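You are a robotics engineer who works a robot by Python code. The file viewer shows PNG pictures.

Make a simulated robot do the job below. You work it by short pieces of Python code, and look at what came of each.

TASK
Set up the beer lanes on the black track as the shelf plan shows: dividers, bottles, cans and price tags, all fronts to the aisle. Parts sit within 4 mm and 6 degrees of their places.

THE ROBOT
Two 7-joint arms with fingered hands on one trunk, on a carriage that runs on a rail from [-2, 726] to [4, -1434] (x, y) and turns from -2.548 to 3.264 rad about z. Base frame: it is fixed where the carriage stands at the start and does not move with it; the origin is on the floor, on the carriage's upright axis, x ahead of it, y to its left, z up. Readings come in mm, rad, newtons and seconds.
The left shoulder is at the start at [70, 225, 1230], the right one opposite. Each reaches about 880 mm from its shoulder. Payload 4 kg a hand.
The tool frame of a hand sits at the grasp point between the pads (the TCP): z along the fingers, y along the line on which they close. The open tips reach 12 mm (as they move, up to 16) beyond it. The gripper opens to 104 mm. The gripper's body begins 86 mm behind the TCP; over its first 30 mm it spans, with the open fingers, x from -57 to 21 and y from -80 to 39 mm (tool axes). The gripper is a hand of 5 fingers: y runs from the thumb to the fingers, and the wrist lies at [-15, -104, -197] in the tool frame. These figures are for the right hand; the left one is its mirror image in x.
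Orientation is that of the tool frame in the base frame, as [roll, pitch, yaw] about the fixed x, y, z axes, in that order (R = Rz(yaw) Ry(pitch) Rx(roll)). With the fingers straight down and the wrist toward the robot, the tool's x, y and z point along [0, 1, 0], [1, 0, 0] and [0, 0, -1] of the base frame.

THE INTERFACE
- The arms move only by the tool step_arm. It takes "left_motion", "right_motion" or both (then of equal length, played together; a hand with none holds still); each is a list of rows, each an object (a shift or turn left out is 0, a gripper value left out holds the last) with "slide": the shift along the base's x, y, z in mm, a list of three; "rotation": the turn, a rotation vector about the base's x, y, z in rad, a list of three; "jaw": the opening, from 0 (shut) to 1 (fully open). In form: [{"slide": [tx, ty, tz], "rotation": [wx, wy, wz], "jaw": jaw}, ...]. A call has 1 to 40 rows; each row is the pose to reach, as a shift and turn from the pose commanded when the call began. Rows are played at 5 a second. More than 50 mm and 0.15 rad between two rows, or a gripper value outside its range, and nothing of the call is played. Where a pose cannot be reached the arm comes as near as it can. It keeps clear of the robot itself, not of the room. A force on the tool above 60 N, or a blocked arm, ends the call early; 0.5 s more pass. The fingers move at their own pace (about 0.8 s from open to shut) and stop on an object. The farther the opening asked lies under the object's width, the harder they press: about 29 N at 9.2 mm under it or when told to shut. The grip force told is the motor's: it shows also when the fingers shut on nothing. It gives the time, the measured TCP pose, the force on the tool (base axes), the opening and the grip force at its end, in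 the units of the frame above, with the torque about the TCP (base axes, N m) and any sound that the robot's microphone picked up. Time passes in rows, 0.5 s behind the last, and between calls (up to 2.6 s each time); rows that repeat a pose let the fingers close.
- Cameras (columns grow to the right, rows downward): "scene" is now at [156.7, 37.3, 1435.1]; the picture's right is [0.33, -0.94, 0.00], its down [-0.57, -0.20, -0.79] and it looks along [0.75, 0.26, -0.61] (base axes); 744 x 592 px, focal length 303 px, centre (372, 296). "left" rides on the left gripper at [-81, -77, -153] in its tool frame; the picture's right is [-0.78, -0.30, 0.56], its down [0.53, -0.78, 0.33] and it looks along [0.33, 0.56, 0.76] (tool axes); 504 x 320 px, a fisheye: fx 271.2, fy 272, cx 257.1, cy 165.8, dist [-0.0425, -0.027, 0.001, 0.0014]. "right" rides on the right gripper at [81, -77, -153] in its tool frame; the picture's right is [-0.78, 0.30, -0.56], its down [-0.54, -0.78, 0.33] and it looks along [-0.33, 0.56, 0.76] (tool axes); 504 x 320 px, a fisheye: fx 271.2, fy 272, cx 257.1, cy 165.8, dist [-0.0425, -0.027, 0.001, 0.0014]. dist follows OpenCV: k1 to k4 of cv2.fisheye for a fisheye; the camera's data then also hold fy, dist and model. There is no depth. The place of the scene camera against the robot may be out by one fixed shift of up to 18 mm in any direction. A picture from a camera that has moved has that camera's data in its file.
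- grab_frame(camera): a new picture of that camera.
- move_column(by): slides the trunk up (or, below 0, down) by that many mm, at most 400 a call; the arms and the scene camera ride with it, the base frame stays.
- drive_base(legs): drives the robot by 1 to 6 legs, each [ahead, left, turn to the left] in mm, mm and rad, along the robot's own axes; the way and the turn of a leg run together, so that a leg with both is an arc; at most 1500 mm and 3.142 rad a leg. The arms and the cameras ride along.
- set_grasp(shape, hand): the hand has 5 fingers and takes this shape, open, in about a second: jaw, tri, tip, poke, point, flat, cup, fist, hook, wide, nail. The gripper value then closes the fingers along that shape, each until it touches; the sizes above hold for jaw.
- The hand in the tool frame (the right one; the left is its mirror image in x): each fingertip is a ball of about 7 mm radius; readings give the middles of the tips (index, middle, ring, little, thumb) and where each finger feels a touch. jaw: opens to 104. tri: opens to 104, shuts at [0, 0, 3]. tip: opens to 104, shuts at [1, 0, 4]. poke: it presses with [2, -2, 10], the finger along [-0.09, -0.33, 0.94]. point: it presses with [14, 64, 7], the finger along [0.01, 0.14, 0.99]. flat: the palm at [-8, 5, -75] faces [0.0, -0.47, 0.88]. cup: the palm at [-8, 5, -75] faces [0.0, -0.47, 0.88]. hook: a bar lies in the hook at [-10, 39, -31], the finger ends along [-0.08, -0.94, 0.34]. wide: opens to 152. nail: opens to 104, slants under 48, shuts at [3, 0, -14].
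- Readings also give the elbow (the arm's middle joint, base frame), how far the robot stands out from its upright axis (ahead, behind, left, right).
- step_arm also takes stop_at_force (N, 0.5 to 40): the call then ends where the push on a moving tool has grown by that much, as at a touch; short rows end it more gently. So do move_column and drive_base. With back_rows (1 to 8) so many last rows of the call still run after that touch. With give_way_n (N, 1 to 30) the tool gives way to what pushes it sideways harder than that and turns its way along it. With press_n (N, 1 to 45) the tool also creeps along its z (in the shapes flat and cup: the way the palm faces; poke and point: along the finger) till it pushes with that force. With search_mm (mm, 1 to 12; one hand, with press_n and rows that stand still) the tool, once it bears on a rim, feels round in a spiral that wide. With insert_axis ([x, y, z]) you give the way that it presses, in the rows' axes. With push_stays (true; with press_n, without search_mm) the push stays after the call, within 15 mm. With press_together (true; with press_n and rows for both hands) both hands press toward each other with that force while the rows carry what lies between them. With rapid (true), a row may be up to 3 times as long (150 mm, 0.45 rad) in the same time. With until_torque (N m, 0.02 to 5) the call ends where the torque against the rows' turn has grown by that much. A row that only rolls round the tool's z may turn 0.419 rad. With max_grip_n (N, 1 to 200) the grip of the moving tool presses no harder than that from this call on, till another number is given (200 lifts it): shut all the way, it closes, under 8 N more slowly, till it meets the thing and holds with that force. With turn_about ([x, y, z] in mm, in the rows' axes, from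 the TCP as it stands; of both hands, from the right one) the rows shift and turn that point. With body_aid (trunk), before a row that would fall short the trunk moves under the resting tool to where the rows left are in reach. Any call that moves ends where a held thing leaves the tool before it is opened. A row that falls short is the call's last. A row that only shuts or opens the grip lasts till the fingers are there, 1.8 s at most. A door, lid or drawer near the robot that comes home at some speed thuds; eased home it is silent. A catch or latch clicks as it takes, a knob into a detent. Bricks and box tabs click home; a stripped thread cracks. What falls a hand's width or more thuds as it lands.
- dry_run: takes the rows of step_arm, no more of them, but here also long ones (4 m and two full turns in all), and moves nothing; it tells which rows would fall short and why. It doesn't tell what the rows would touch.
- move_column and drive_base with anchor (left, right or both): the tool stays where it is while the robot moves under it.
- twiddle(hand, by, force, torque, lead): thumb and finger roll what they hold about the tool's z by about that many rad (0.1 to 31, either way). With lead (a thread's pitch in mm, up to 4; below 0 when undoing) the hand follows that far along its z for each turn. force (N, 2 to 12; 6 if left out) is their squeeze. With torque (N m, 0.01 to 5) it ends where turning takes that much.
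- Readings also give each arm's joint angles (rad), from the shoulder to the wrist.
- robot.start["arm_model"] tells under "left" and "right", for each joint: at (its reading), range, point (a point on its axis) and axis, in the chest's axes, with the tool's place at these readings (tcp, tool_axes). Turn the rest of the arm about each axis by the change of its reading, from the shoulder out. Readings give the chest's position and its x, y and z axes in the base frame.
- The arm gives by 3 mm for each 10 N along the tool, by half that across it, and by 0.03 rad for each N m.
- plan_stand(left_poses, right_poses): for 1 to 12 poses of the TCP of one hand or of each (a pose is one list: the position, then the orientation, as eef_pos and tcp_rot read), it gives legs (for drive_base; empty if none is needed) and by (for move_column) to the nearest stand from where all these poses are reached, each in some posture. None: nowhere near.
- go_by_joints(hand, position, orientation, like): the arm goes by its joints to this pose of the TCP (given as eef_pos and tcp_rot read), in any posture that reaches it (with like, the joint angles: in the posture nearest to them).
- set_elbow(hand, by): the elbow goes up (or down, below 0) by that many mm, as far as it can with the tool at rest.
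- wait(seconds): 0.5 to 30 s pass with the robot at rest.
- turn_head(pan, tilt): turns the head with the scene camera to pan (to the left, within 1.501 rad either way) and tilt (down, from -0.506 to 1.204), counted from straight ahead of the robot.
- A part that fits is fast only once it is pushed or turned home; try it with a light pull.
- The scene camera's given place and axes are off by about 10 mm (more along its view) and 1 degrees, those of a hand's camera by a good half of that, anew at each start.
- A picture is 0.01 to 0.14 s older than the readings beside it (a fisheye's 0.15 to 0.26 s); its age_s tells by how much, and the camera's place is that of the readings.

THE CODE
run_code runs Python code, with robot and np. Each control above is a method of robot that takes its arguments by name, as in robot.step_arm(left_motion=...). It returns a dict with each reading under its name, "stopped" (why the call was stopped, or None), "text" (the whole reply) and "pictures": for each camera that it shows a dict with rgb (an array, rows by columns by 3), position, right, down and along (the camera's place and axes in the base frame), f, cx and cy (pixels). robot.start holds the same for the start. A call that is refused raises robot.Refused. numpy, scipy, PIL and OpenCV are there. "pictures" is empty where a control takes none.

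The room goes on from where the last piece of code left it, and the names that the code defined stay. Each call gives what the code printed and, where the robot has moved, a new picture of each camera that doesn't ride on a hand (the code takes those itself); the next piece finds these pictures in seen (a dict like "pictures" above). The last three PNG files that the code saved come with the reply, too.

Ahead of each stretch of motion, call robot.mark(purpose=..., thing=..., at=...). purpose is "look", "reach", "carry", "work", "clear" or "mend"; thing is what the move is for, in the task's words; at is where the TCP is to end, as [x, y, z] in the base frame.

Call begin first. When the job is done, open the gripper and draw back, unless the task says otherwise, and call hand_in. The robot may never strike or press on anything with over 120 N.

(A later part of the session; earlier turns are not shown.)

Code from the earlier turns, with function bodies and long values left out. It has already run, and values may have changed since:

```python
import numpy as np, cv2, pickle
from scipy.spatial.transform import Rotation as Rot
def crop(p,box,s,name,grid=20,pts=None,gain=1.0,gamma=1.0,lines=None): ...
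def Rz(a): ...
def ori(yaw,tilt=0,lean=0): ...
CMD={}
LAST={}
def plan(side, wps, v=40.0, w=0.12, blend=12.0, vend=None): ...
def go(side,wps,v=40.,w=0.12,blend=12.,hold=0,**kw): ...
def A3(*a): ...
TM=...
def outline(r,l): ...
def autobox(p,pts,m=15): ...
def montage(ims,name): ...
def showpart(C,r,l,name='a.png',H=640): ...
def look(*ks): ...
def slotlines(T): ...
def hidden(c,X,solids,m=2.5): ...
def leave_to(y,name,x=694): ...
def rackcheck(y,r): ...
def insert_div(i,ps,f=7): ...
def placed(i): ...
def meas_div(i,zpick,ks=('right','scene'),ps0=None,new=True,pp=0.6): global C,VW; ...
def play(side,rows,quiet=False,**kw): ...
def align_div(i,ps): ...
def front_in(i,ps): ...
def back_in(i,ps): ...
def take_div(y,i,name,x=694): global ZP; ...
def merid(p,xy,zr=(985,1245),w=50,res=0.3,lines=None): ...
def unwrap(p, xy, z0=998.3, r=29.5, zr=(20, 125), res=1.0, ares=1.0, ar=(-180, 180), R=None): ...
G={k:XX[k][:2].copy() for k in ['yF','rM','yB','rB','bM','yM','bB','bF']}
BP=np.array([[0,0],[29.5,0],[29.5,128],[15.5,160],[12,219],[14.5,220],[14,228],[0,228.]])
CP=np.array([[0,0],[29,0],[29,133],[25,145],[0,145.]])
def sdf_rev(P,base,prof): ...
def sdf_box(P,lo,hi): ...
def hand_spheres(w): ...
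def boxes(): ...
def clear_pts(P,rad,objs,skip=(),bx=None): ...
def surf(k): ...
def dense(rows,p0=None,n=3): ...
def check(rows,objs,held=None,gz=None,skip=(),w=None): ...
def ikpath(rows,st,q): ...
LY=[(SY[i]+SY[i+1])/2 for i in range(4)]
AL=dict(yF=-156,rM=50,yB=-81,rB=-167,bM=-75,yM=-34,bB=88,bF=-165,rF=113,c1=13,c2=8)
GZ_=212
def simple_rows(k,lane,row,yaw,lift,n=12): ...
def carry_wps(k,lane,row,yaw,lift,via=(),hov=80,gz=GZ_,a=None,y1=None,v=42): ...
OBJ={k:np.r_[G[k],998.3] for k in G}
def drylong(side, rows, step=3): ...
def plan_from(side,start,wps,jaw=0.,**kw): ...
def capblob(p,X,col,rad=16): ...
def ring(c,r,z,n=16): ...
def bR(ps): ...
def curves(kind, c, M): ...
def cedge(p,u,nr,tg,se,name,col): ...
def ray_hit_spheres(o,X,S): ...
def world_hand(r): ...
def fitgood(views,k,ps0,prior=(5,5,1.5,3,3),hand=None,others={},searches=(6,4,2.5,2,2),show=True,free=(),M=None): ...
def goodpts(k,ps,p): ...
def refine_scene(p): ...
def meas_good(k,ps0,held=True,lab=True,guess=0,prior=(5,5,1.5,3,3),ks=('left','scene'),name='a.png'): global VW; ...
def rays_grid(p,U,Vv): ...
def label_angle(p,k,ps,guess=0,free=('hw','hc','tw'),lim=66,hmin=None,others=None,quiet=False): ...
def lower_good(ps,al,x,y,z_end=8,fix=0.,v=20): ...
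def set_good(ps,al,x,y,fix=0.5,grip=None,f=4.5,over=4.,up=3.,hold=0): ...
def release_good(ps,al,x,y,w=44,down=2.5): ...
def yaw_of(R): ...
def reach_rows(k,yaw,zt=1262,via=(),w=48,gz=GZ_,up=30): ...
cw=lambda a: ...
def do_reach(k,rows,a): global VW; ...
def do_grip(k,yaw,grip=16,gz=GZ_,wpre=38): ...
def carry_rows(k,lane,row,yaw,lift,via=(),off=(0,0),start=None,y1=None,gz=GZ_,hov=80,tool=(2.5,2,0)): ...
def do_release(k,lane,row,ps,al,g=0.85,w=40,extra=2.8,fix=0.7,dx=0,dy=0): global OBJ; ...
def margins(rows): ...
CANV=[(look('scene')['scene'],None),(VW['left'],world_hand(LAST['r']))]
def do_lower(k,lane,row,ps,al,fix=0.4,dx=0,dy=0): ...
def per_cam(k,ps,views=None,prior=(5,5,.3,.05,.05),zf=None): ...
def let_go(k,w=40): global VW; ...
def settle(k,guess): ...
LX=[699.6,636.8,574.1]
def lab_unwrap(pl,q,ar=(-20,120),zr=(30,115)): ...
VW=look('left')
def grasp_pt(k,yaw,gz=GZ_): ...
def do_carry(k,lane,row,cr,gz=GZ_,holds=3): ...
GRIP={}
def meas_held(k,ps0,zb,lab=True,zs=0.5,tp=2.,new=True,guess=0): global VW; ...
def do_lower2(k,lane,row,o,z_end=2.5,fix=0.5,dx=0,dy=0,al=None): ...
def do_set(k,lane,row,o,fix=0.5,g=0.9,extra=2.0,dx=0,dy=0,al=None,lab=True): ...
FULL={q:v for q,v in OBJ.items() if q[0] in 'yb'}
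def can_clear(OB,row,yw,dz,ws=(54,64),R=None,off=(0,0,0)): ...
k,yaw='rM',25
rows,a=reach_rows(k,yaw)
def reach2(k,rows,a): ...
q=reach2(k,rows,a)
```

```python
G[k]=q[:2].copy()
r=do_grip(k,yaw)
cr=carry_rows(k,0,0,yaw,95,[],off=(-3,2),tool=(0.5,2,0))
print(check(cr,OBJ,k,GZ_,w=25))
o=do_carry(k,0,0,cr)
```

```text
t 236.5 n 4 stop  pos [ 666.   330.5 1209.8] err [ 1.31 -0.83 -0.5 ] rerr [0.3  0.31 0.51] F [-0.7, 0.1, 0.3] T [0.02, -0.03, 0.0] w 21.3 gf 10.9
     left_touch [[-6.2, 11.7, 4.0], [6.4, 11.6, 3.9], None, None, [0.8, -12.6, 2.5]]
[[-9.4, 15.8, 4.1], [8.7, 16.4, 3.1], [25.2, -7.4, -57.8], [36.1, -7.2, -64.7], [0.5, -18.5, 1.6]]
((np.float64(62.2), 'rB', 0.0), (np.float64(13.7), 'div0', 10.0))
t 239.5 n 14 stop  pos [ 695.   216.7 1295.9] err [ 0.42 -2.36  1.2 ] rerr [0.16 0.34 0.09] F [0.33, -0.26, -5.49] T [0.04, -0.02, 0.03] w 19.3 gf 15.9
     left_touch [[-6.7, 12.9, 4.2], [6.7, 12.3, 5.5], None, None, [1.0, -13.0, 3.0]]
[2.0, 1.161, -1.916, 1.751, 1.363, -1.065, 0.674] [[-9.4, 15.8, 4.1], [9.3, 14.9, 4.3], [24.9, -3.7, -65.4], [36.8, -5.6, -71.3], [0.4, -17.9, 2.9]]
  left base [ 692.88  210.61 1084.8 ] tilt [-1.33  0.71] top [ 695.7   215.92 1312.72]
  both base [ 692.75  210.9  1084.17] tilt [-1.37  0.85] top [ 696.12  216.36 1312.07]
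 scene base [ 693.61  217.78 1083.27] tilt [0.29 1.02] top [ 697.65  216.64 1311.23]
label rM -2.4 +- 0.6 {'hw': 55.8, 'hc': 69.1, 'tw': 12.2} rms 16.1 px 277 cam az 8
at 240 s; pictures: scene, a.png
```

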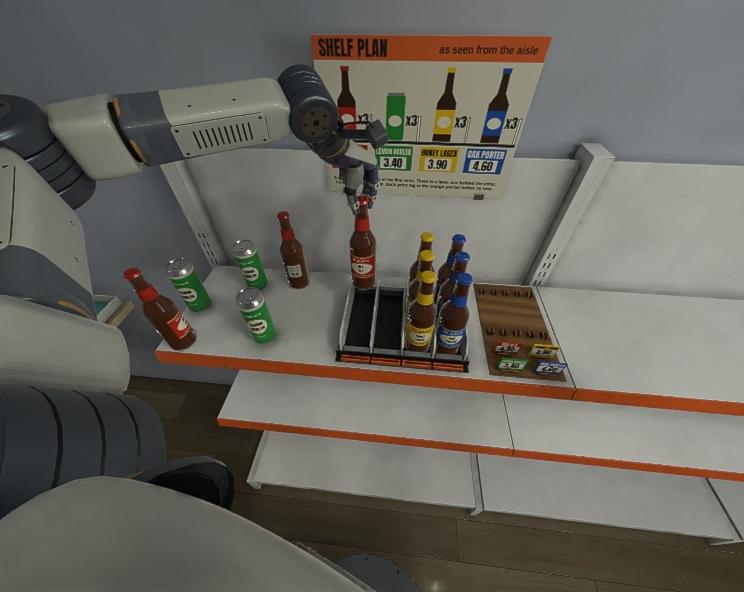

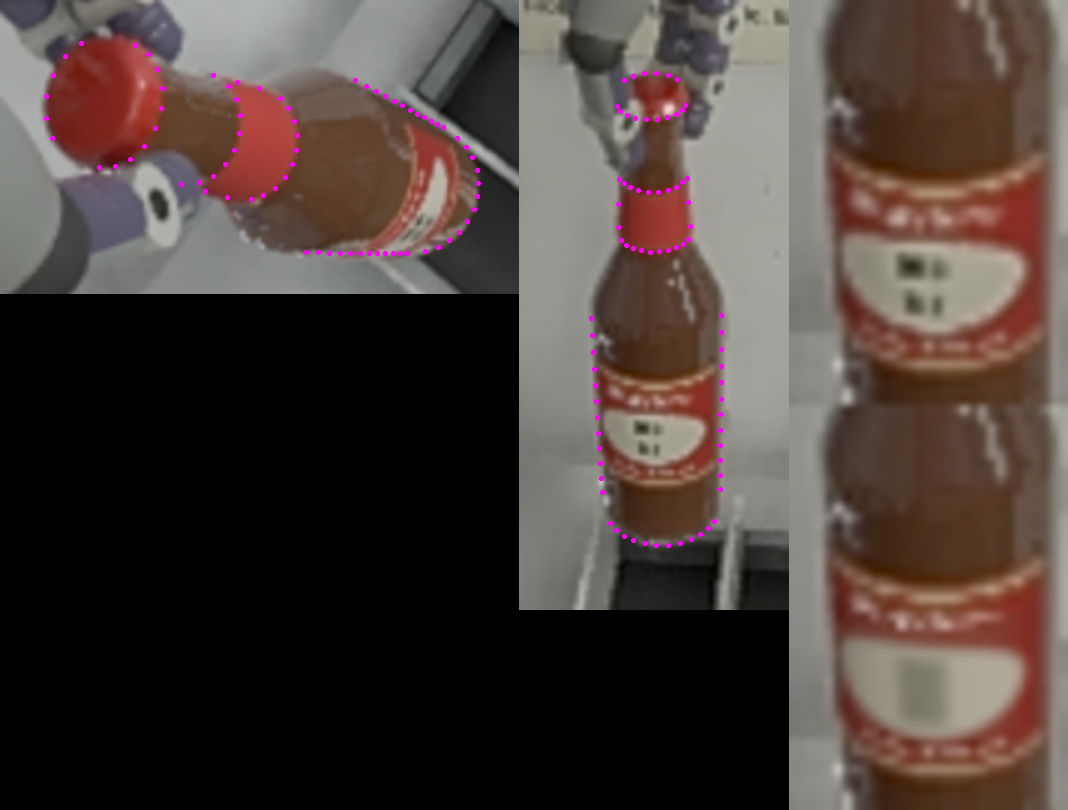

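```python
o=meas_held(k,A3(694,215),1084,zs=1)
```

```text
left base [ 693.05  210.19 1084.87] tilt [-1.46  0.64] top [ 695.61  216.01 1312.78]
  both base [ 692.74  210.88 1084.22] tilt [-1.38  0.84] top [ 696.08  216.36 1312.13]
 scene base [ 693.53  217.75 1083.37] tilt [0.28 1.01] top [ 697.55  216.63 1311.33]
label rM -2.4 +- 0.6 {'hw': 55.7, 'hc': 69.0, 'tw': 12.2} rms 16.1 px 277 cam az 8
at 240 s; pictures: a.png
```

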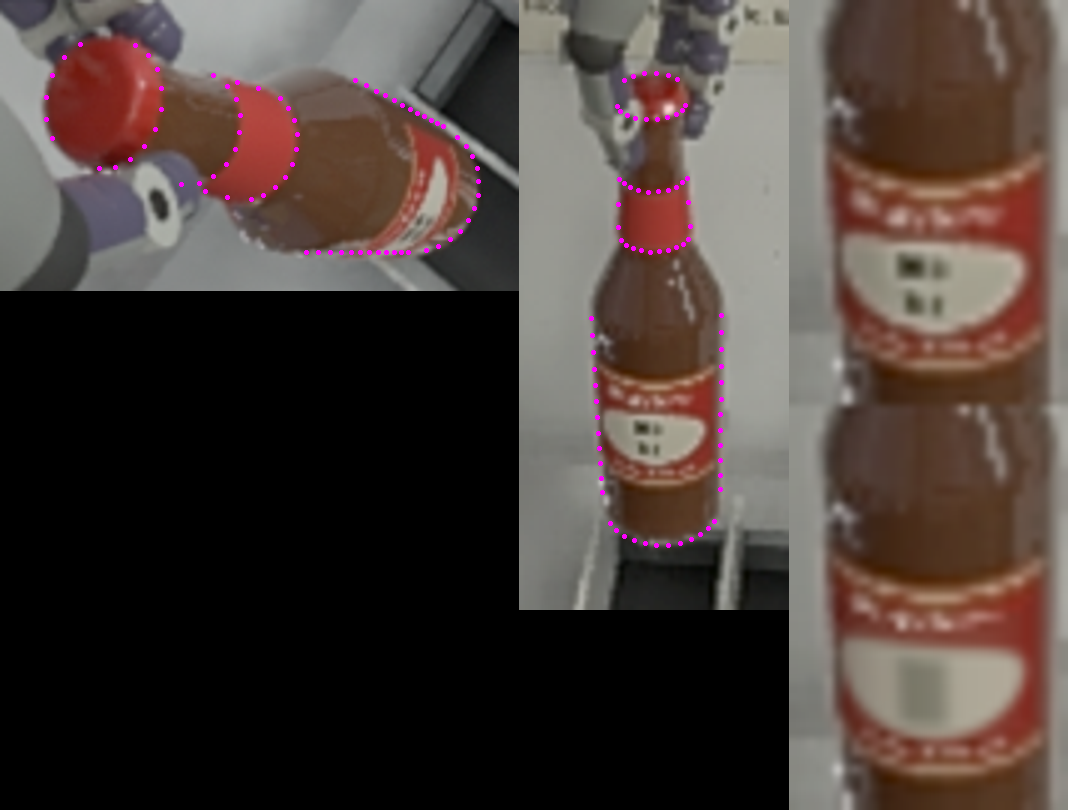

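```python
LAST['r']=robot.wait(seconds=0.9); print(LAST['r']['left_eef_pos'],LAST['r']['left_width'])
o=meas_held(k,A3(694,215),1084,zs=1)
```

```text
[694.9, 217.1, 1296.0] 19.3
  left base [ 692.74  211.15 1084.91] tilt [-1.3   0.72] top [ 695.61  216.33 1312.84]
  both base [ 692.29  212.94 1084.16] tilt [-0.94  0.97] top [ 696.14  216.69 1312.1 ]
 scene base [ 693.28  216.6  1083.31] tilt [-0.18  1.13] top [ 697.77  217.31 1311.27]
label rM -2.5 +- 0.5 {'hw': 54.5, 'hc': 69.2, 'tw': 12.2} rms 15.2 px 288 cam az 9
at 240 s; pictures: scene, a.png
```

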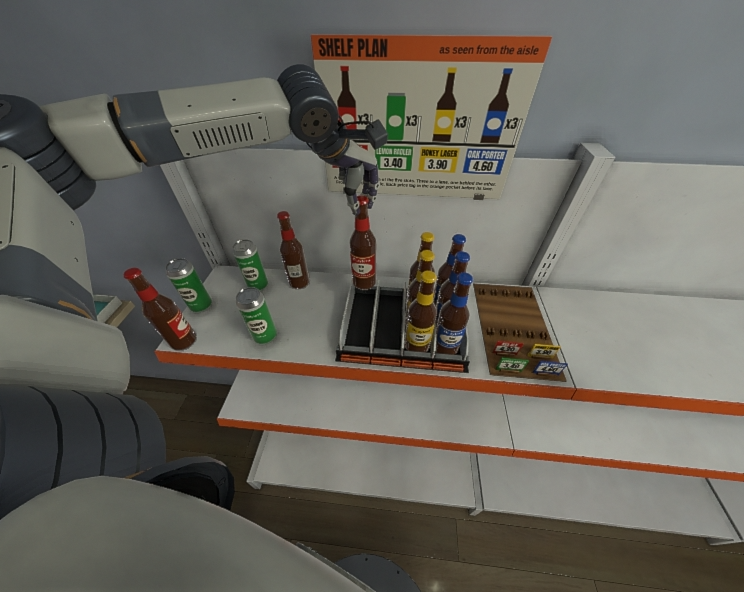

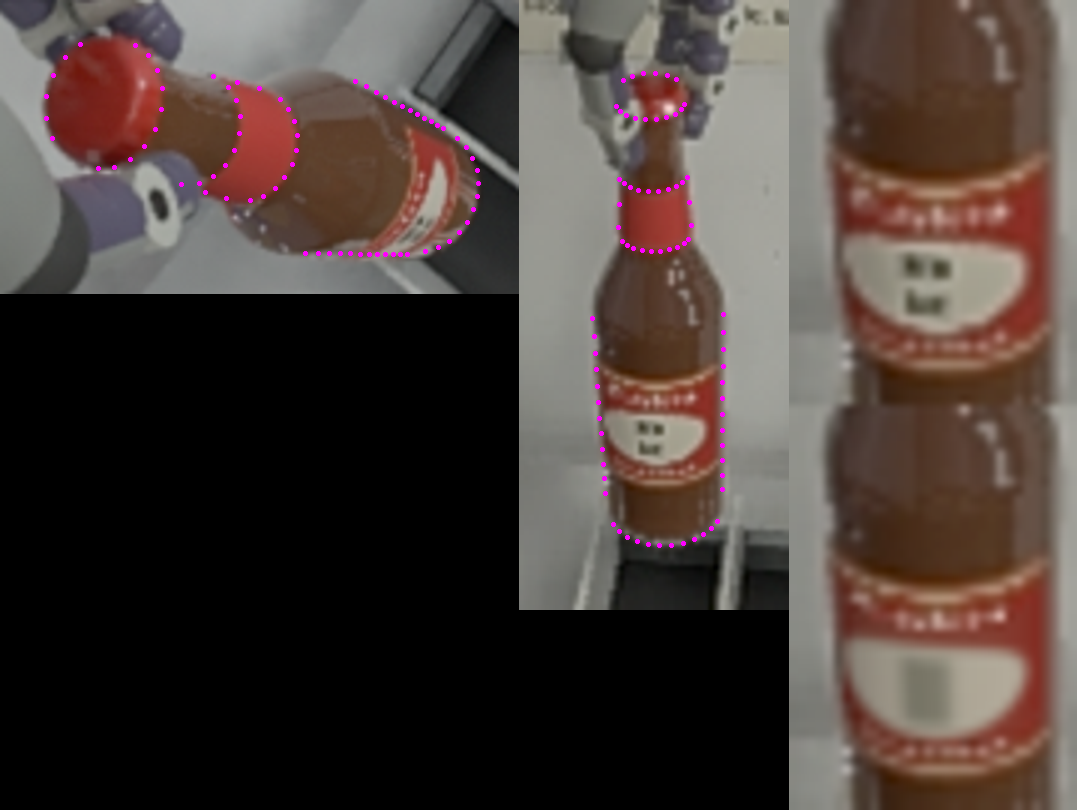

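```python
def do_lower3(k,lane,row,ps,al,z_end=2.5,fix=0.4,dx=0,dy=0):
    p,R=CMD['left']; pm=np.array(LAST['r']['left_eef_pos'])
    dR=Rz(-al)@Rot.from_rotvec(-fix*Rot.from_matrix(bR(ps)).as_rotvec()).as_matrix()
    at=lambda z:p+(dR@(pm-ps[:3])+A3(LX[row]+dx,LY[lane]+dy,z)-pm)
    rows=plan('left',[(at(1076),dR@R,None,5),(at(1061),None,None,5)],blend=4)
    r=play('left',rows,stop_at_force=6,quiet=True)
    if r['stopped']: print('STOP',r['stopped'],r['left_eef_pos'],r['left_contact_force']); return None
    r=go('left',[(at(TM['zf']+z_end+6),None,None,18),(at(TM['zf']+z_end),None,None,8)],blend=5,hold=2); print(r['left_fingertips'])
    return meas_held(k,A3(LX[row]+dx,LY[lane]+dy),r['left_eef_pos'][2]-GRIP['h']-0.5,zs=0.7)
o=do_lower3(k,0,0,np.r_[692.8,214.5,1084,-0.5,0.95],-2.5,dx=-0.3,dy=0)
```

```text
t 243.3 n 6 stop  pos [ 700.   220.7 1216.2] err [0.41 0.18 0.07] rerr [ 0.18 -0.02  0.11] F [-0.2, -0.13, -4.61] T [0.02, -0.04, 0.04] w 19.4 gf 15.9
     left_touch [[-7.3, 12.3, 3.6], [5.3, 11.9, 7.3], None, None, [-0.2, -11.9, 3.0]]
[[-9.4, 15.8, 4.1], [9.3, 14.9, 4.3], [24.9, -3.7, -65.4], [36.8, -5.6, -71.3], [-1.3, -17.5, 2.9]]
  left base [ 698.66  216.3  1004.42] tilt [-0.73  0.41] top [ 700.29  219.22 1232.4 ]
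  both base [ 698.6   217.08 1004.2 ] tilt [-0.59  0.47] top [ 700.45  219.45 1232.18]
 scene base [ 699.14  218.44 1003.95] tilt [-0.44  0.44] top [ 700.89  220.18 1231.94]
label rM 0.8 +- 0.8 {'hw': 54.0, 'hc': 68.9, 'tw': 13.0} rms 14.0 px 219 cam az 9
at 243 s; pictures: scene, a.png
```

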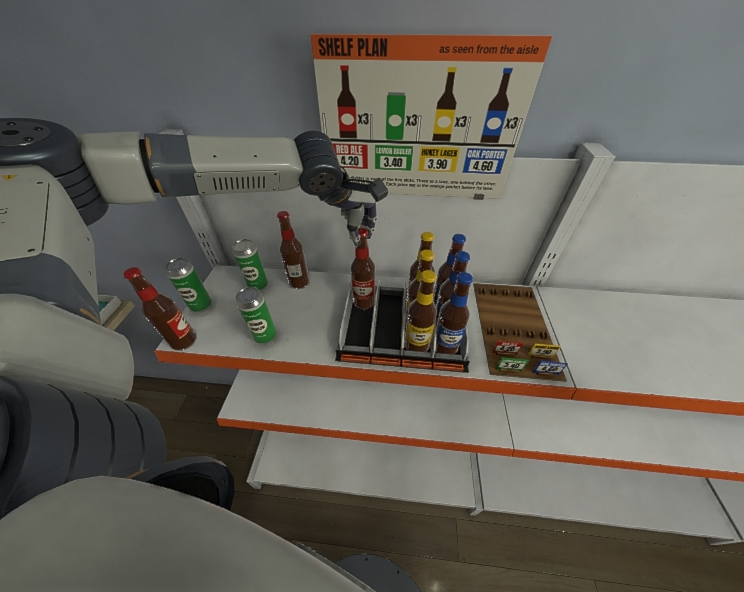

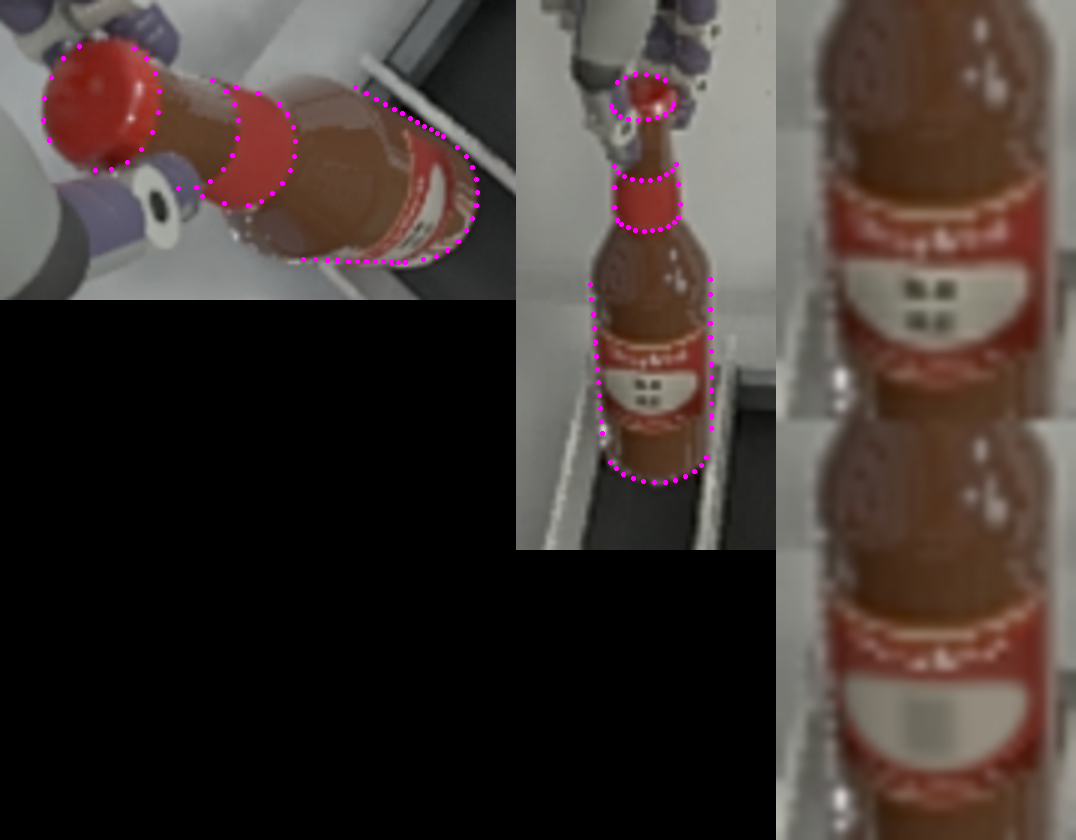

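```python
o=do_set(k,0,0,o,fix=0.,g=0.5,dy=0.8,al=0.4)
if np.hypot(o['ps'][0]-LX[0],o['ps'][1]-LY[0])<2.3 and abs(o['al'])<3:
    let_go(k,42); o=settle(k,o['ps'][:2])
```

```text
t 244.2 n 4 stop  pos [ 700.1  219.2 1215.9] err [ 0.08 -1.28  2.97] rerr [ 0.21 -0.09  0.45] F [-1.0, -1.1, -0.4] T [0.0, -0.02, -0.02] w 19.4 gf 16.1
     left_touch [[-6.6, 11.6, 4.4], [5.8, 12.3, 5.2], None, None, [0.4, -12.0, 2.9]]
  left base [ 698.6   215.69 1003.08] tilt [-0.56  0.71] top [ 701.43  217.93 1231.05]
  both base [ 698.68  216.43 1003.15] tilt [-0.42  0.71] top [ 701.48  218.08 1231.13]
 scene base [ 700.44  219.22 1002.98] tilt [0.14 0.43] top [ 702.14  218.68 1230.98]
label rM 2.1 +- 0.8 {'hw': 54.7, 'hc': 68.5, 'tw': 12.1} rms 15.3 px 215 cam az 8
   left body 0.6(21) base 0.5(11) band 0.6(5) b1 0.3(10) b2 0.2(8) cap 0.3(10) top 0.5(6)
fit rM [ 698.67  216.72 1003.04   -0.02   -0.02] +- [0.25 0.21 0.28 0.05 0.05] {}
   scene body 0.4(23) base 0.5(12) band 0.1(5) b1 0.1(10) b2 0.1(6) cap 0.2(7) top 0.3(5)
fit rM [ 699.57  218.22 1002.79    0.     -0.01] +- [0.49 0.24 0.29 0.05 0.05] {}
label rM 0.4 +- 0.6 {'hw': 53.8, 'hc': 69.3, 'tw': 11.7} rms 13.7 px 216 cam az 9
RESULT rM [699.12 217.77] 0.4
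at 246 s; pictures: scene, a.png
```

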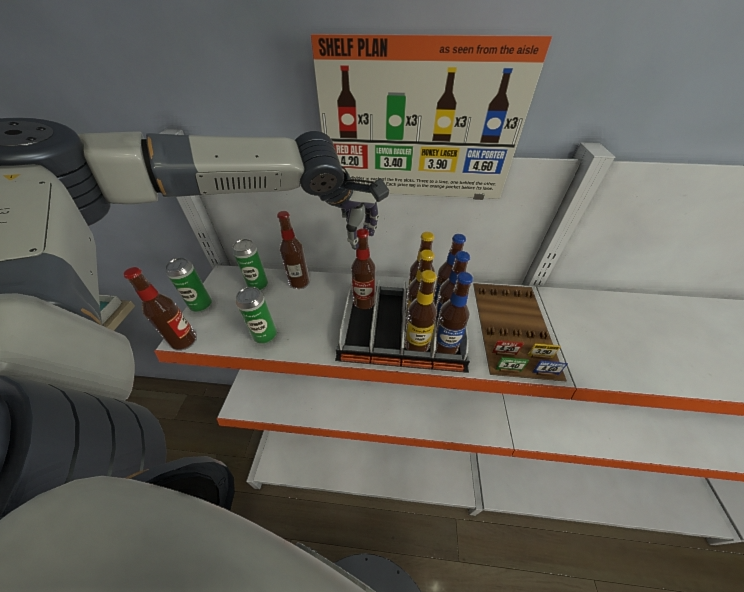

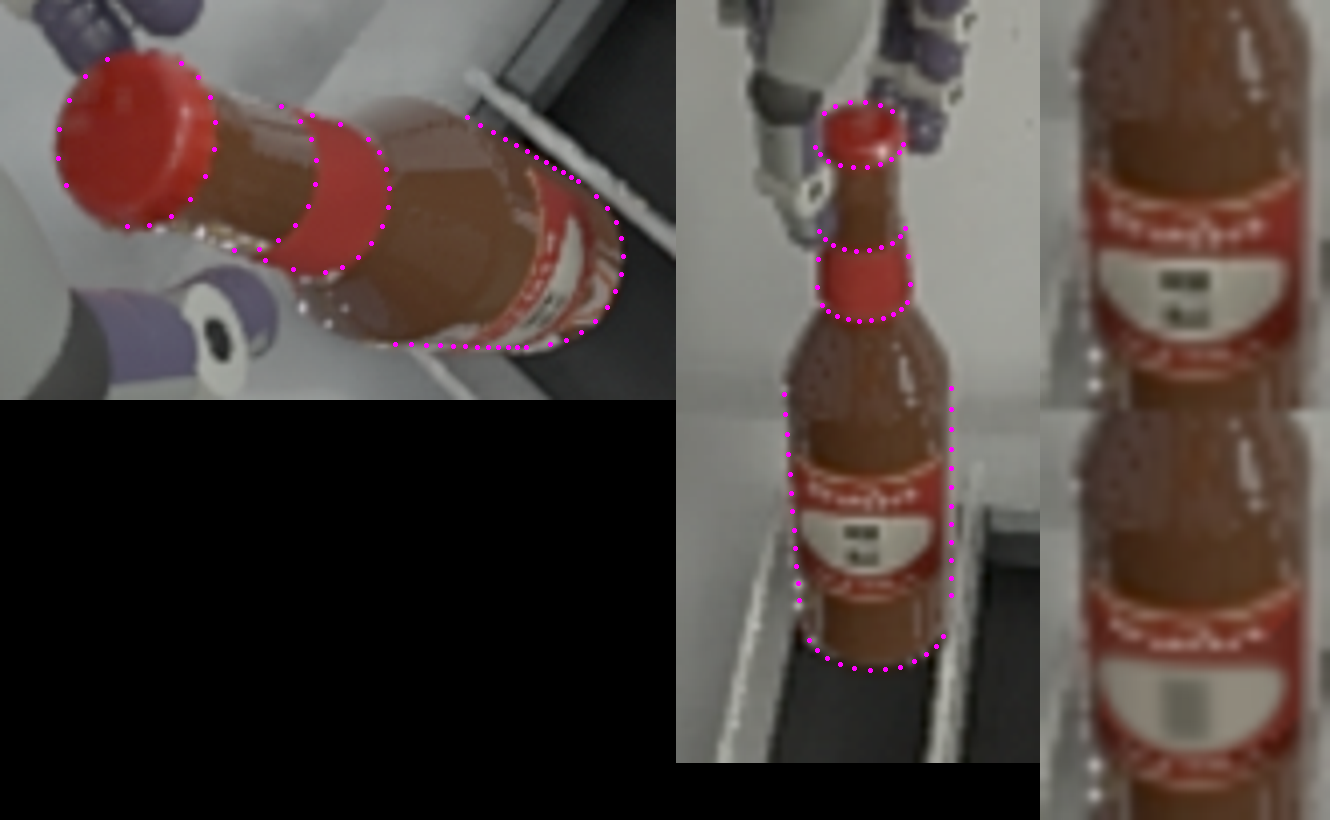

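```python
def carry_rows(k,lane,row,yaw,lift,via=(),off=(0,0),start=None,y1=None,gz=GZ_,hov=80,tool=(0.5,2,0),v=42):
    a=CMD['left'][0] if start is None else start; y1=yaw-AL[k] if y1 is None else y1
    b=A3(LX[row]+off[0],LY[lane]+off[1],1002.7+gz+hov)-ori(y1)@A3(*tool)
    pts=[a+[0,0,lift]]+[A3(q[0],q[1],998.3+gz+q[2]) for q in via]+[b+[0,0,8]]
    d=pts[-2]-pts[-1]; d/=np.linalg.norm(d); pts=pts[:-1]+[pts[-1]+d*36,pts[-1]+d*12,b]
    L=np.r_[0,np.cumsum(np.linalg.norm(np.diff(pts,axis=0),axis=1))]; pre=max(lift-30,0); f=np.minimum((pre+L)/(pre+L[-2]),1)
    sp=[v]*(len(pts)-2)+[20,8]
    W=[(a+[0,0,min(30,lift)],ori(yaw),None,14)]+[(p,ori(yaw+(y1-yaw)*t),None,s) for p,t,s in zip(pts,f,sp)]
    return plan_from('left',[a,ori(yaw)],W,w=0.14)
k='rB'
for yaw in (-90,-105,-120):
    rows,a=reach_rows(k,yaw)
    cr=carry_rows(k,0,1,yaw,95,[(628,300,95)],off=(-7,1),start=a)
    low=[(cr[-1][0]+[7,-1,-z],cr[-1][1],40/104) for z in (10,30,60,80)]
    print(yaw,len(rows),len(cr),check(rows[:3],OBJ)[0], check(rows[3:],OBJ,skip=(k,))[0],check(cr,OBJ,k,GZ_,w=25),check(low,OBJ,k,GZ_),margins(rows+cr+low)[:2])
for q in cr: print(q[0],round(yaw_of(q[1])))
```

```text
-90 13 26 (np.float64(5.0), 'rM', 0.3333333333333333) (np.float64(24.0), 'rM', 0.0) ((np.float64(25.8), 'wall', 0.0), (np.float64(10.3), 'rM', 24.333333333333332)) ((np.float64(30.4), 'rM', 2.3333333333333335), (np.float64(1.4), 'div1', 3.0)) (np.float64(0.0), array([0.88, 1.1 , 0.43, 0.51, 0.92, 0.06, 0.4 ]))
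-105 15 26 (np.float64(5.0), 'rM', 0.3333333333333333) (np.float64(-1.1), 'wall', 11.0) ((np.float64(-1.1), 'wall', 0.0), (np.float64(10.8), 'rM', 24.666666666666668)) ((np.float64(22.7), 'rM', 3.0), (np.float64(1.4), 'div1', 0.3333333333333333)) (np.float64(8.0), array([0.92, 1.11, 0.52, 0.09, 0.92, 0.06, 0.59]))
-120 16 26 (np.float64(5.0), 'rM', 0.3333333333333333) (np.float64(-25.1), 'wall', 12.0) ((np.float64(-25.1), 'wall', 0.0), (np.float64(11.3), 'rM', 24.666666666666668)) ((np.float64(14.7), 'rM', 3.0), (np.float64(1.6), 'div1', 0.3333333333333333)) (np.float64(187.6), array([1.17, 0.46, 1.02, 0.03, 0.91, 0.03, 0.78]))
[ 760.14  417.88 1219.04] -120
[ 760.14  417.88 1232.45] -120
[ 760.14  417.88 1246.65] -116
[ 760.14  417.88 1261.39] -109
[ 760.14  417.88 1276.48] -101
[ 760.09  417.83 1291.2 ] -93
[ 757.69  415.69 1302.78] -85
[ 748.5   407.5  1305.26] -77
[ 737.49  397.68 1305.3 ] -69
[ 726.45  387.83 1305.3 ] -61
[ 715.41  377.98 1305.3 ] -54
[ 704.15  367.93 1305.3 ] -46
[ 693.11  358.08 1305.3 ] -38
[ 682.07  348.24 1305.3 ] -30
[ 671.03  338.39 1305.3 ] -22
[ 659.99  328.54 1305.3 ] -14
[ 648.96  318.69 1305.3 ] -6
[ 637.77  308.61 1305.3 ] 2
[ 629.59  297.5  1305.18] 10
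[ 628.18  283.4  1304.79] 17
[ 628.3   268.63 1304.33] 25
[ 628.44  253.84 1303.87] 33
[ 628.58  239.16 1303.36] 41
[ 628.69  227.11 1301.59] 46
[ 628.76  219.91 1297.52] 47
[ 628.8   215.87 1294.7 ] 47
at 246 s; pictures: none, as the robot has not moved
```

```python
k,yaw='rB',-88
rows,a=reach_rows(k,yaw)
cr=carry_rows(k,0,1,yaw,95,[(628,300,95)],off=(-7,1),start=a)
low=[(cr[-1][0]+[7,-1,-z],cr[-1][1],40/104) for z in (10,30,60,80)]
ok=drylong('left',rows+cr+low,2); print(ok,check(rows[3:],OBJ,skip=(k,))[0])
assert ok
q=reach2(k,rows,a)
```

```text
every row is in reach
left 
True (np.float64(26.8), 'rM', 0.0)
t 249.6 n 13 stop  pos [ 760.1  415.9 1237.9] err [ 0.96 -2.06  0.6 ] rerr [ 0.15 -0.11  0.52] F [-0.3, 0.0, 0.1] T [0.02, 0.02, 0.04] w 47.9 gf 0.1
[1.649, 1.061, -1.716, 0.616, 2.297, -1.531, -1.543] [451.5, 502.3, 1437.6]
cap [ 753.14  411.53 1223.5 ] model [759.5  416.17]
   left body 0.4(24) base 0.4(11) band 0.7(5) b1 0.1(10) b2 0.3(8) cap 0.3(10) top 0.7(6)
fit rB [760.38 413.54 998.31  -0.     0.  ] +- [0.17 0.18 0.1  0.02 0.02] {}
at 250 s; pictures: scene, a.png
```

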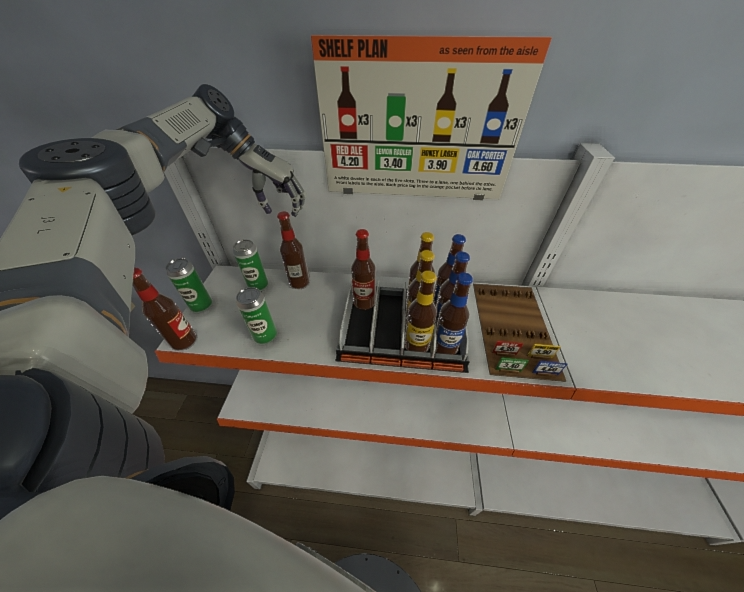

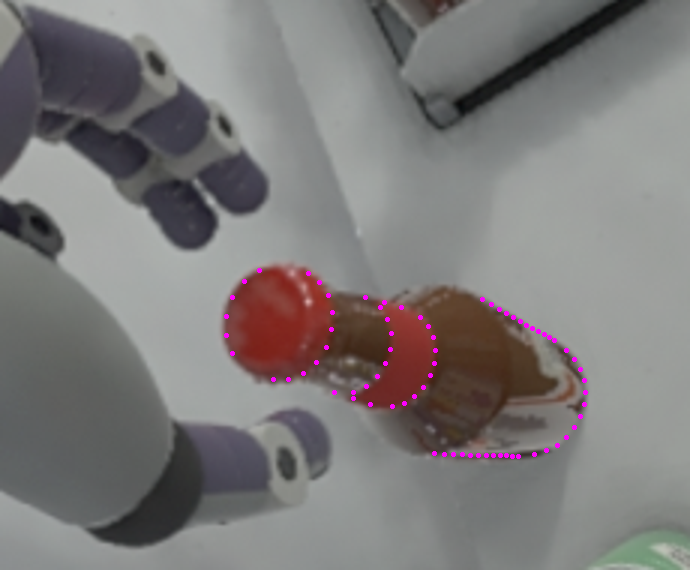

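```python
G[k]=q[:2].copy()
r=do_grip(k,yaw)
cr=carry_rows(k,0,1,yaw,95,[(628,300,95)],off=(-7,1))
print(check(cr,OBJ,k,GZ_,w=25))
o=do_carry(k,0,1,cr,holds=2)
```

```text
t 251.9 n 4 stop  pos [ 760.7  415.7 1210.4] err [0.68 0.37 0.1 ] rerr [ 0.15 -0.11  0.52] F [-0.9, -0.2, 0.1] T [-0.03, -0.02, -0.01] w 18.7 gf 15.9
     left_touch [[-5.7, 11.8, 4.3], [6.8, 12.2, 4.3], None, None, [-0.1, -13.5, 2.6]]
[[-8.8, 16.4, 4.2], [9.4, 16.2, 4.3], [24.9, -7.6, -58.6], [37.0, -7.9, -64.5], [0.4, -17.9, 2.8]]
((np.float64(25.8), 'wall', 4.333333333333333), (np.float64(10.3), 'rM', 25.0))
t 258.1 n 28 stop  pos [ 630.7  216.4 1294.6] err [ 0.79  0.79 -0.1 ] rerr [-0.23  0.51  0.08] F [0.32, -0.02, -5.53] T [0.03, 0.03, 0.05] w 16.3 gf 16.5
     left_touch [[-6.1, 10.5, 5.1], [5.4, 10.5, 4.5], None, None, [0.2, -12.7, 3.6]]
[2.089, 0.7, -2.135, 1.607, 1.625, -1.911, 2.56] [[-9.0, 14.4, 3.7], [8.6, 15.5, 3.6], [24.9, -3.8, -65.4], [37.3, -6.0, -70.7], [0.4, -17.9, 2.8]]
  left base [ 629.69  215.08 1083.27] tilt [-0.82  0.3 ] top [ 630.87  218.33 1311.24]
  both base [ 630.95  215.03 1082.88] tilt [-0.65 -0.19] top [ 630.18  217.64 1310.86]
 scene base [ 635.37  217.28 1081.37] tilt [ 0.26 -0.98] top [ 631.48  216.24 1309.33]
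label rB 1.3 +- 0.6 {'hw': 56.4, 'hc': 67.5, 'tw': 11.3} rms 19.8 px 292 cam az 9
at 258 s; pictures: scene, a.png
```

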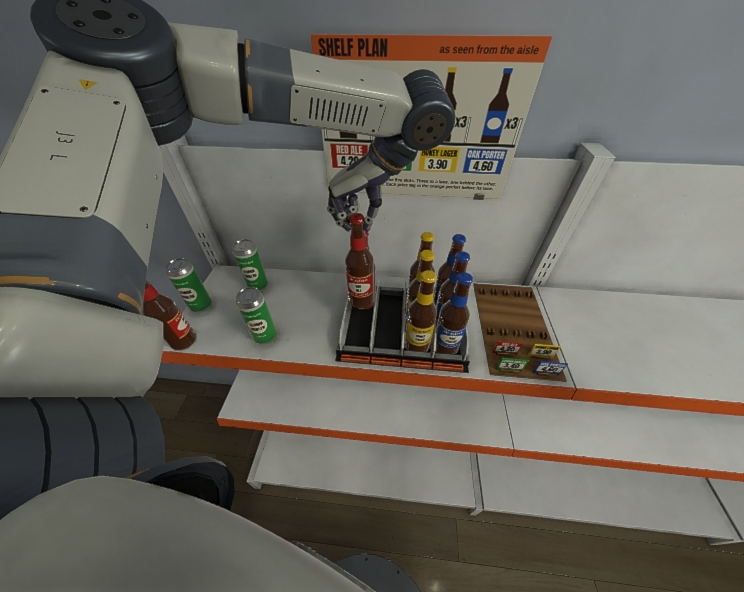

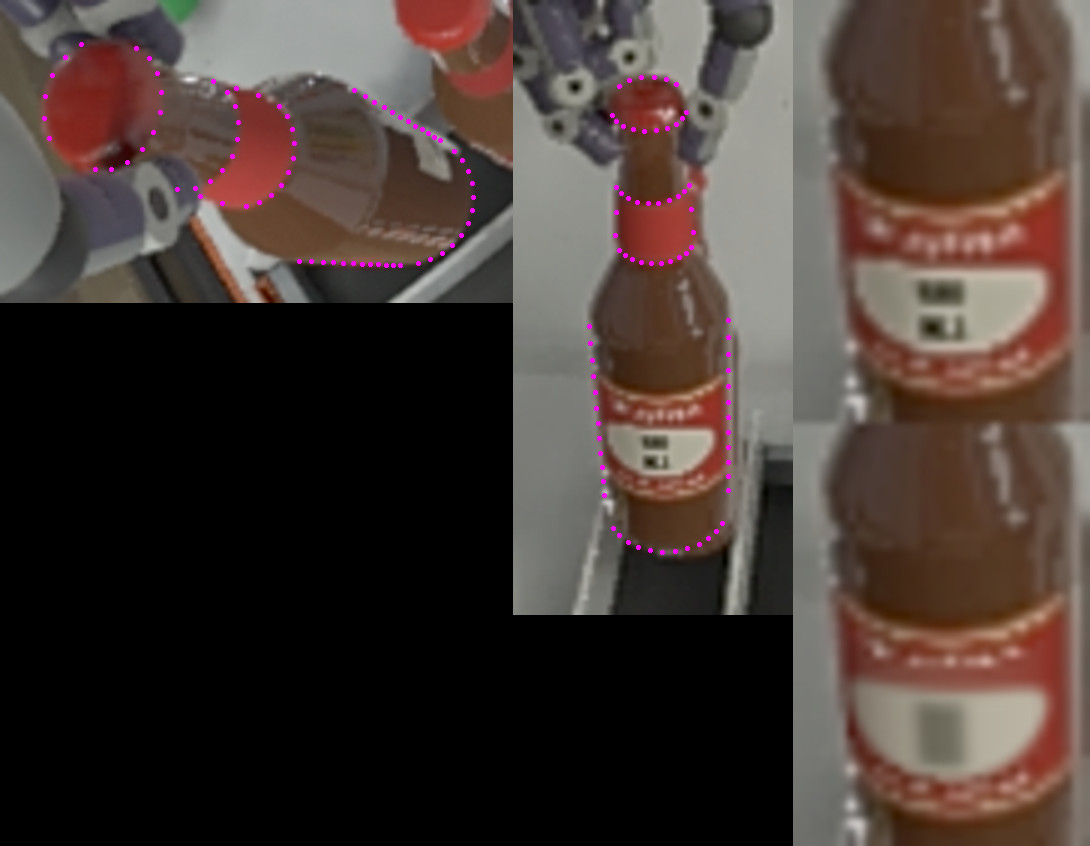

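```python
o=do_lower3(k,0,1,o['ps'],o['al'],fix=0.3,dx=-1.0,dy=0.3)
```

```text
t 261.1 n 6 stop  pos [ 633.7  217.3 1217.3] err [-0.09  0.86 -0.44] rerr [-0.39  0.34  0.2 ] F [-0.18, 0.22, -5.48] T [0.01, 0.0, 0.03] w 17.0 gf 15.8
     left_touch [[-5.6, 10.5, 4.8], [5.7, 11.0, 5.1], None, None, [-1.3, -12.8, 3.3]]
[[-9.0, 14.4, 3.7], [9.3, 14.9, 2.8], [24.9, -3.8, -65.4], [37.3, -6.0, -70.7], [0.4, -17.9, 2.8]]
  left base [ 630.9   215.53 1005.48] tilt [-0.87  0.47] top [ 632.76  219.01 1233.44]
  both base [ 632.04  215.25 1006.55] tilt [-0.7   0.21] top [ 632.87  218.02 1234.53]
 scene base [ 635.93  218.18 1004.59] tilt [ 0.28 -0.27] top [ 634.85  217.07 1232.58]
label rB 0.7 +- 0.7 {'hw': 55.0, 'hc': 68.6, 'tw': 12.1} rms 15.7 px 234 cam az 9
at 261 s; pictures: scene, a.png
```

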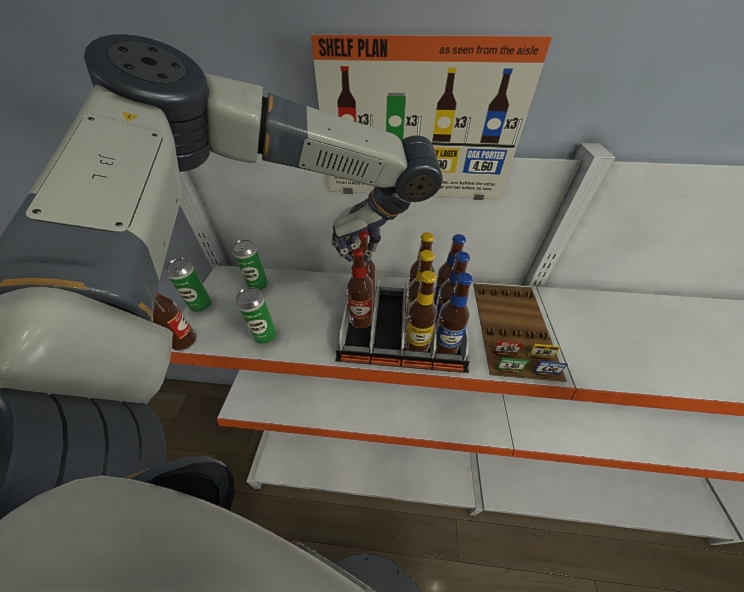

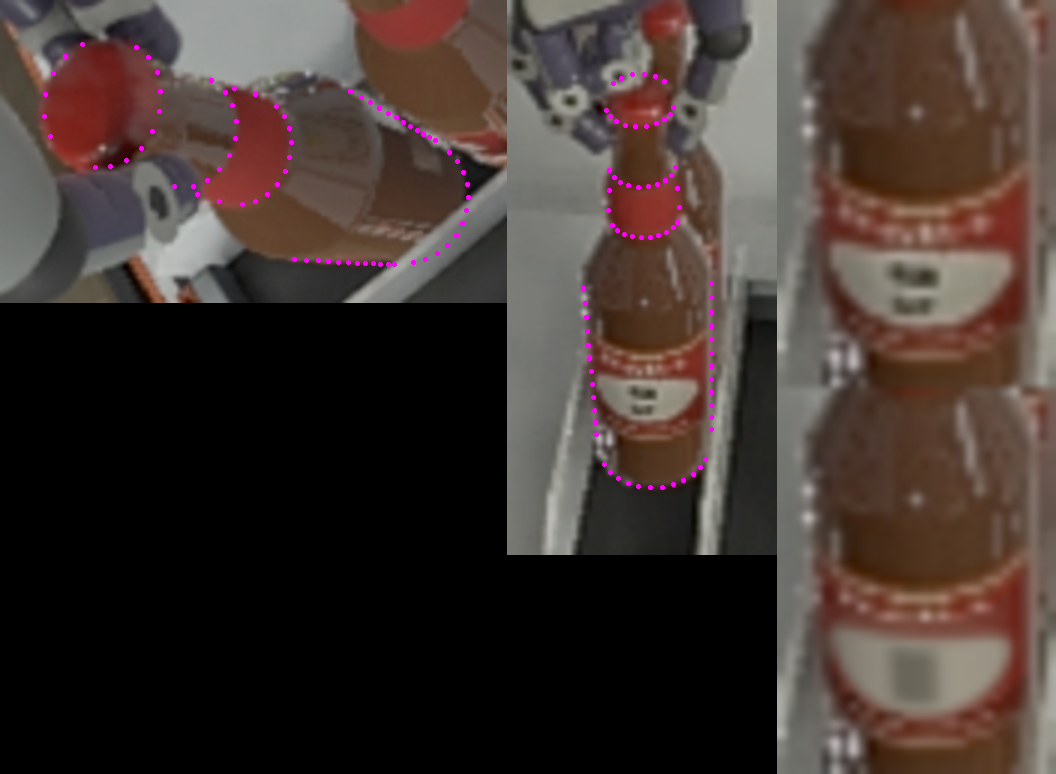

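```python
o['ps']=np.r_[634.2,217.0,1005.2,0,0]
o=do_set(k,0,1,o,fix=0.,g=0.85,dy=0.4,al=0.4)
```

```text
t 262.2 n 4 stop  pos [ 635.9  217.1 1215.7] err [-0.11  0.6   2.24] rerr [-0.33  0.33  0.14] F [0.4, -1.1, -0.7] T [-0.03, 0.0, -0.04] w 17.4 gf 16.2
     left_touch [[-5.8, 11.1, 4.6], [5.8, 11.5, 4.7], None, None, [-0.4, -13.0, 2.7]]
  left base [ 634.44  216.43 1003.06] tilt [-0.83  0.19] top [ 635.2   219.74 1231.04]
  both base [ 635.95  217.23 1003.56] tilt [-0.41 -0.17] top [ 635.28  218.86 1231.55]
 scene base [ 638.98  219.07 1003.  ] tilt [ 0.48 -0.56] top [ 636.76  217.16 1230.98]
label rB 1.7 +- 0.8 {'hw': 54.6, 'hc': 68.4, 'tw': 12.6} rms 15.0 px 224 cam az 9
at 262 s; pictures: scene, a.png
```

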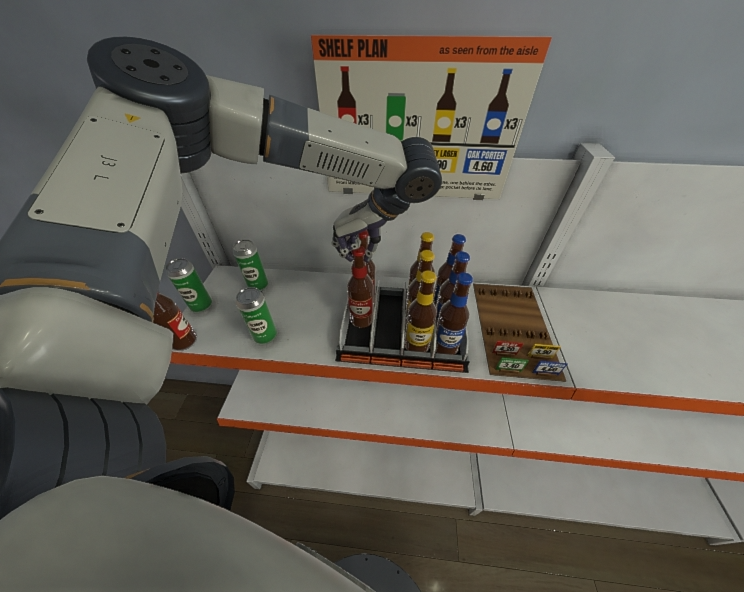

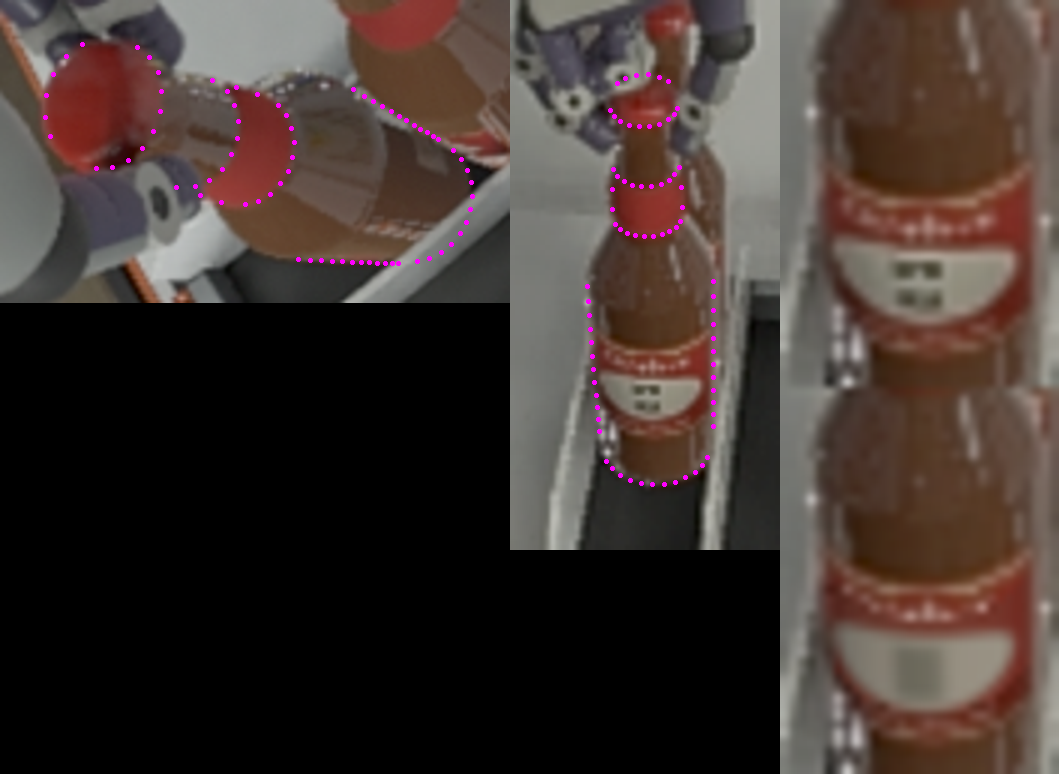

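```python
let_go(k,42); o=settle(k,(637,217.8))
k='rF'
for yaw in (40,55,70,85):
    rows,a=reach_rows(k,yaw)
    cr=carry_rows(k,0,2,yaw,168,[(550,400,168),(562,300,110)],off=(-5,1),start=a)
    low=[(cr[-1][0]+[5,-1,-z],cr[-1][1],40/104) for z in (10,30,60,80)]
    print(yaw,len(rows),len(cr),check(rows[:3],OBJ)[0], check(rows[3:],OBJ,skip=(k,))[0],check(cr,OBJ,k,GZ_,w=25),check(low,OBJ,k,GZ_),margins(rows+cr+low)[:2])
```

```text
left body 0.8(15) base 0.8(4) band 1.0(6) b1 0.2(10) b2 0.3(8) cap 0.5(10) top 0.5(6)
fit rB [ 635.62  217.83 1003.16   -0.03    0.02] +- [0.23 0.26 0.28 0.05 0.05] {}
   scene body 0.5(20) base 0.2(10) band 0.6(6) b1 0.2(10) b2 0.2(7) cap 0.2(7) top 0.1(3)
fit rB [ 638.28  217.52 1002.79    0.02   -0.02] +- [0.43 0.25 0.29 0.05 0.05] {}
label rB -0.4 +- 0.8 {'hw': 54.6, 'hc': 68.7, 'tw': 12.4} rms 14.9 px 225 cam az 10
RESULT rB [636.95 217.61] -0.4
40 15 20 (np.float64(5.2), 'rB', 0.6666666666666666) (np.float64(22.3), 'rB', 0.0) ((np.float64(65.3), 'rB', 19.0), (np.float64(10.0), 'rB', 19.0)) ((np.float64(16.8), 'rB', 3.0), (np.float64(1.7), 'div0', 3.0)) (np.float64(0.0), array([0.93, 0.33, 0.48, 0.34, 1.07, 0.06, 0.4 ]))
55 15 20 (np.float64(5.2), 'rB', 0.6666666666666666) (np.float64(21.8), 'rB', 0.0) ((np.float64(63.0), 'rB', 19.0), (np.float64(10.4), 'rB', 19.0)) ((np.float64(14.5), 'rB', 3.0), (np.float64(2.0), 'div0', 0.3333333333333333)) (np.float64(0.1), array([0.92, 0.35, 0.48, 0.36, 1.23, 0.03, 0.4 ]))
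70 15 20 (np.float64(5.2), 'rB', 0.6666666666666666) (np.float64(21.4), 'rB', 0.0) ((np.float64(61.6), 'rB', 19.0), (np.float64(10.7), 'rB', 19.0)) ((np.float64(12.2), 'rB', 3.0), (np.float64(2.4), 'div0', 0.3333333333333333)) (np.float64(12.8), array([0.36, 0.36, 0.03, 0.29, 1.35, 0.03, 0.4 ]))
85 15 20 (np.float64(5.2), 'rB', 1.3333333333333333) (np.float64(21.0), 'rB', 0.0) ((np.float64(61.0), 'rB', 19.0), (np.float64(10.9), 'rB', 19.0)) ((np.float64(2.6), 'rB', 3.0), (np.float64(2.9), 'div0', 0.3333333333333333)) (np.float64(38.7), array([0.4 , 0.34, 0.03, 0.25, 1.36, 0.03, 0.4 ]))
at 264 s; pictures: scene, a.png
```

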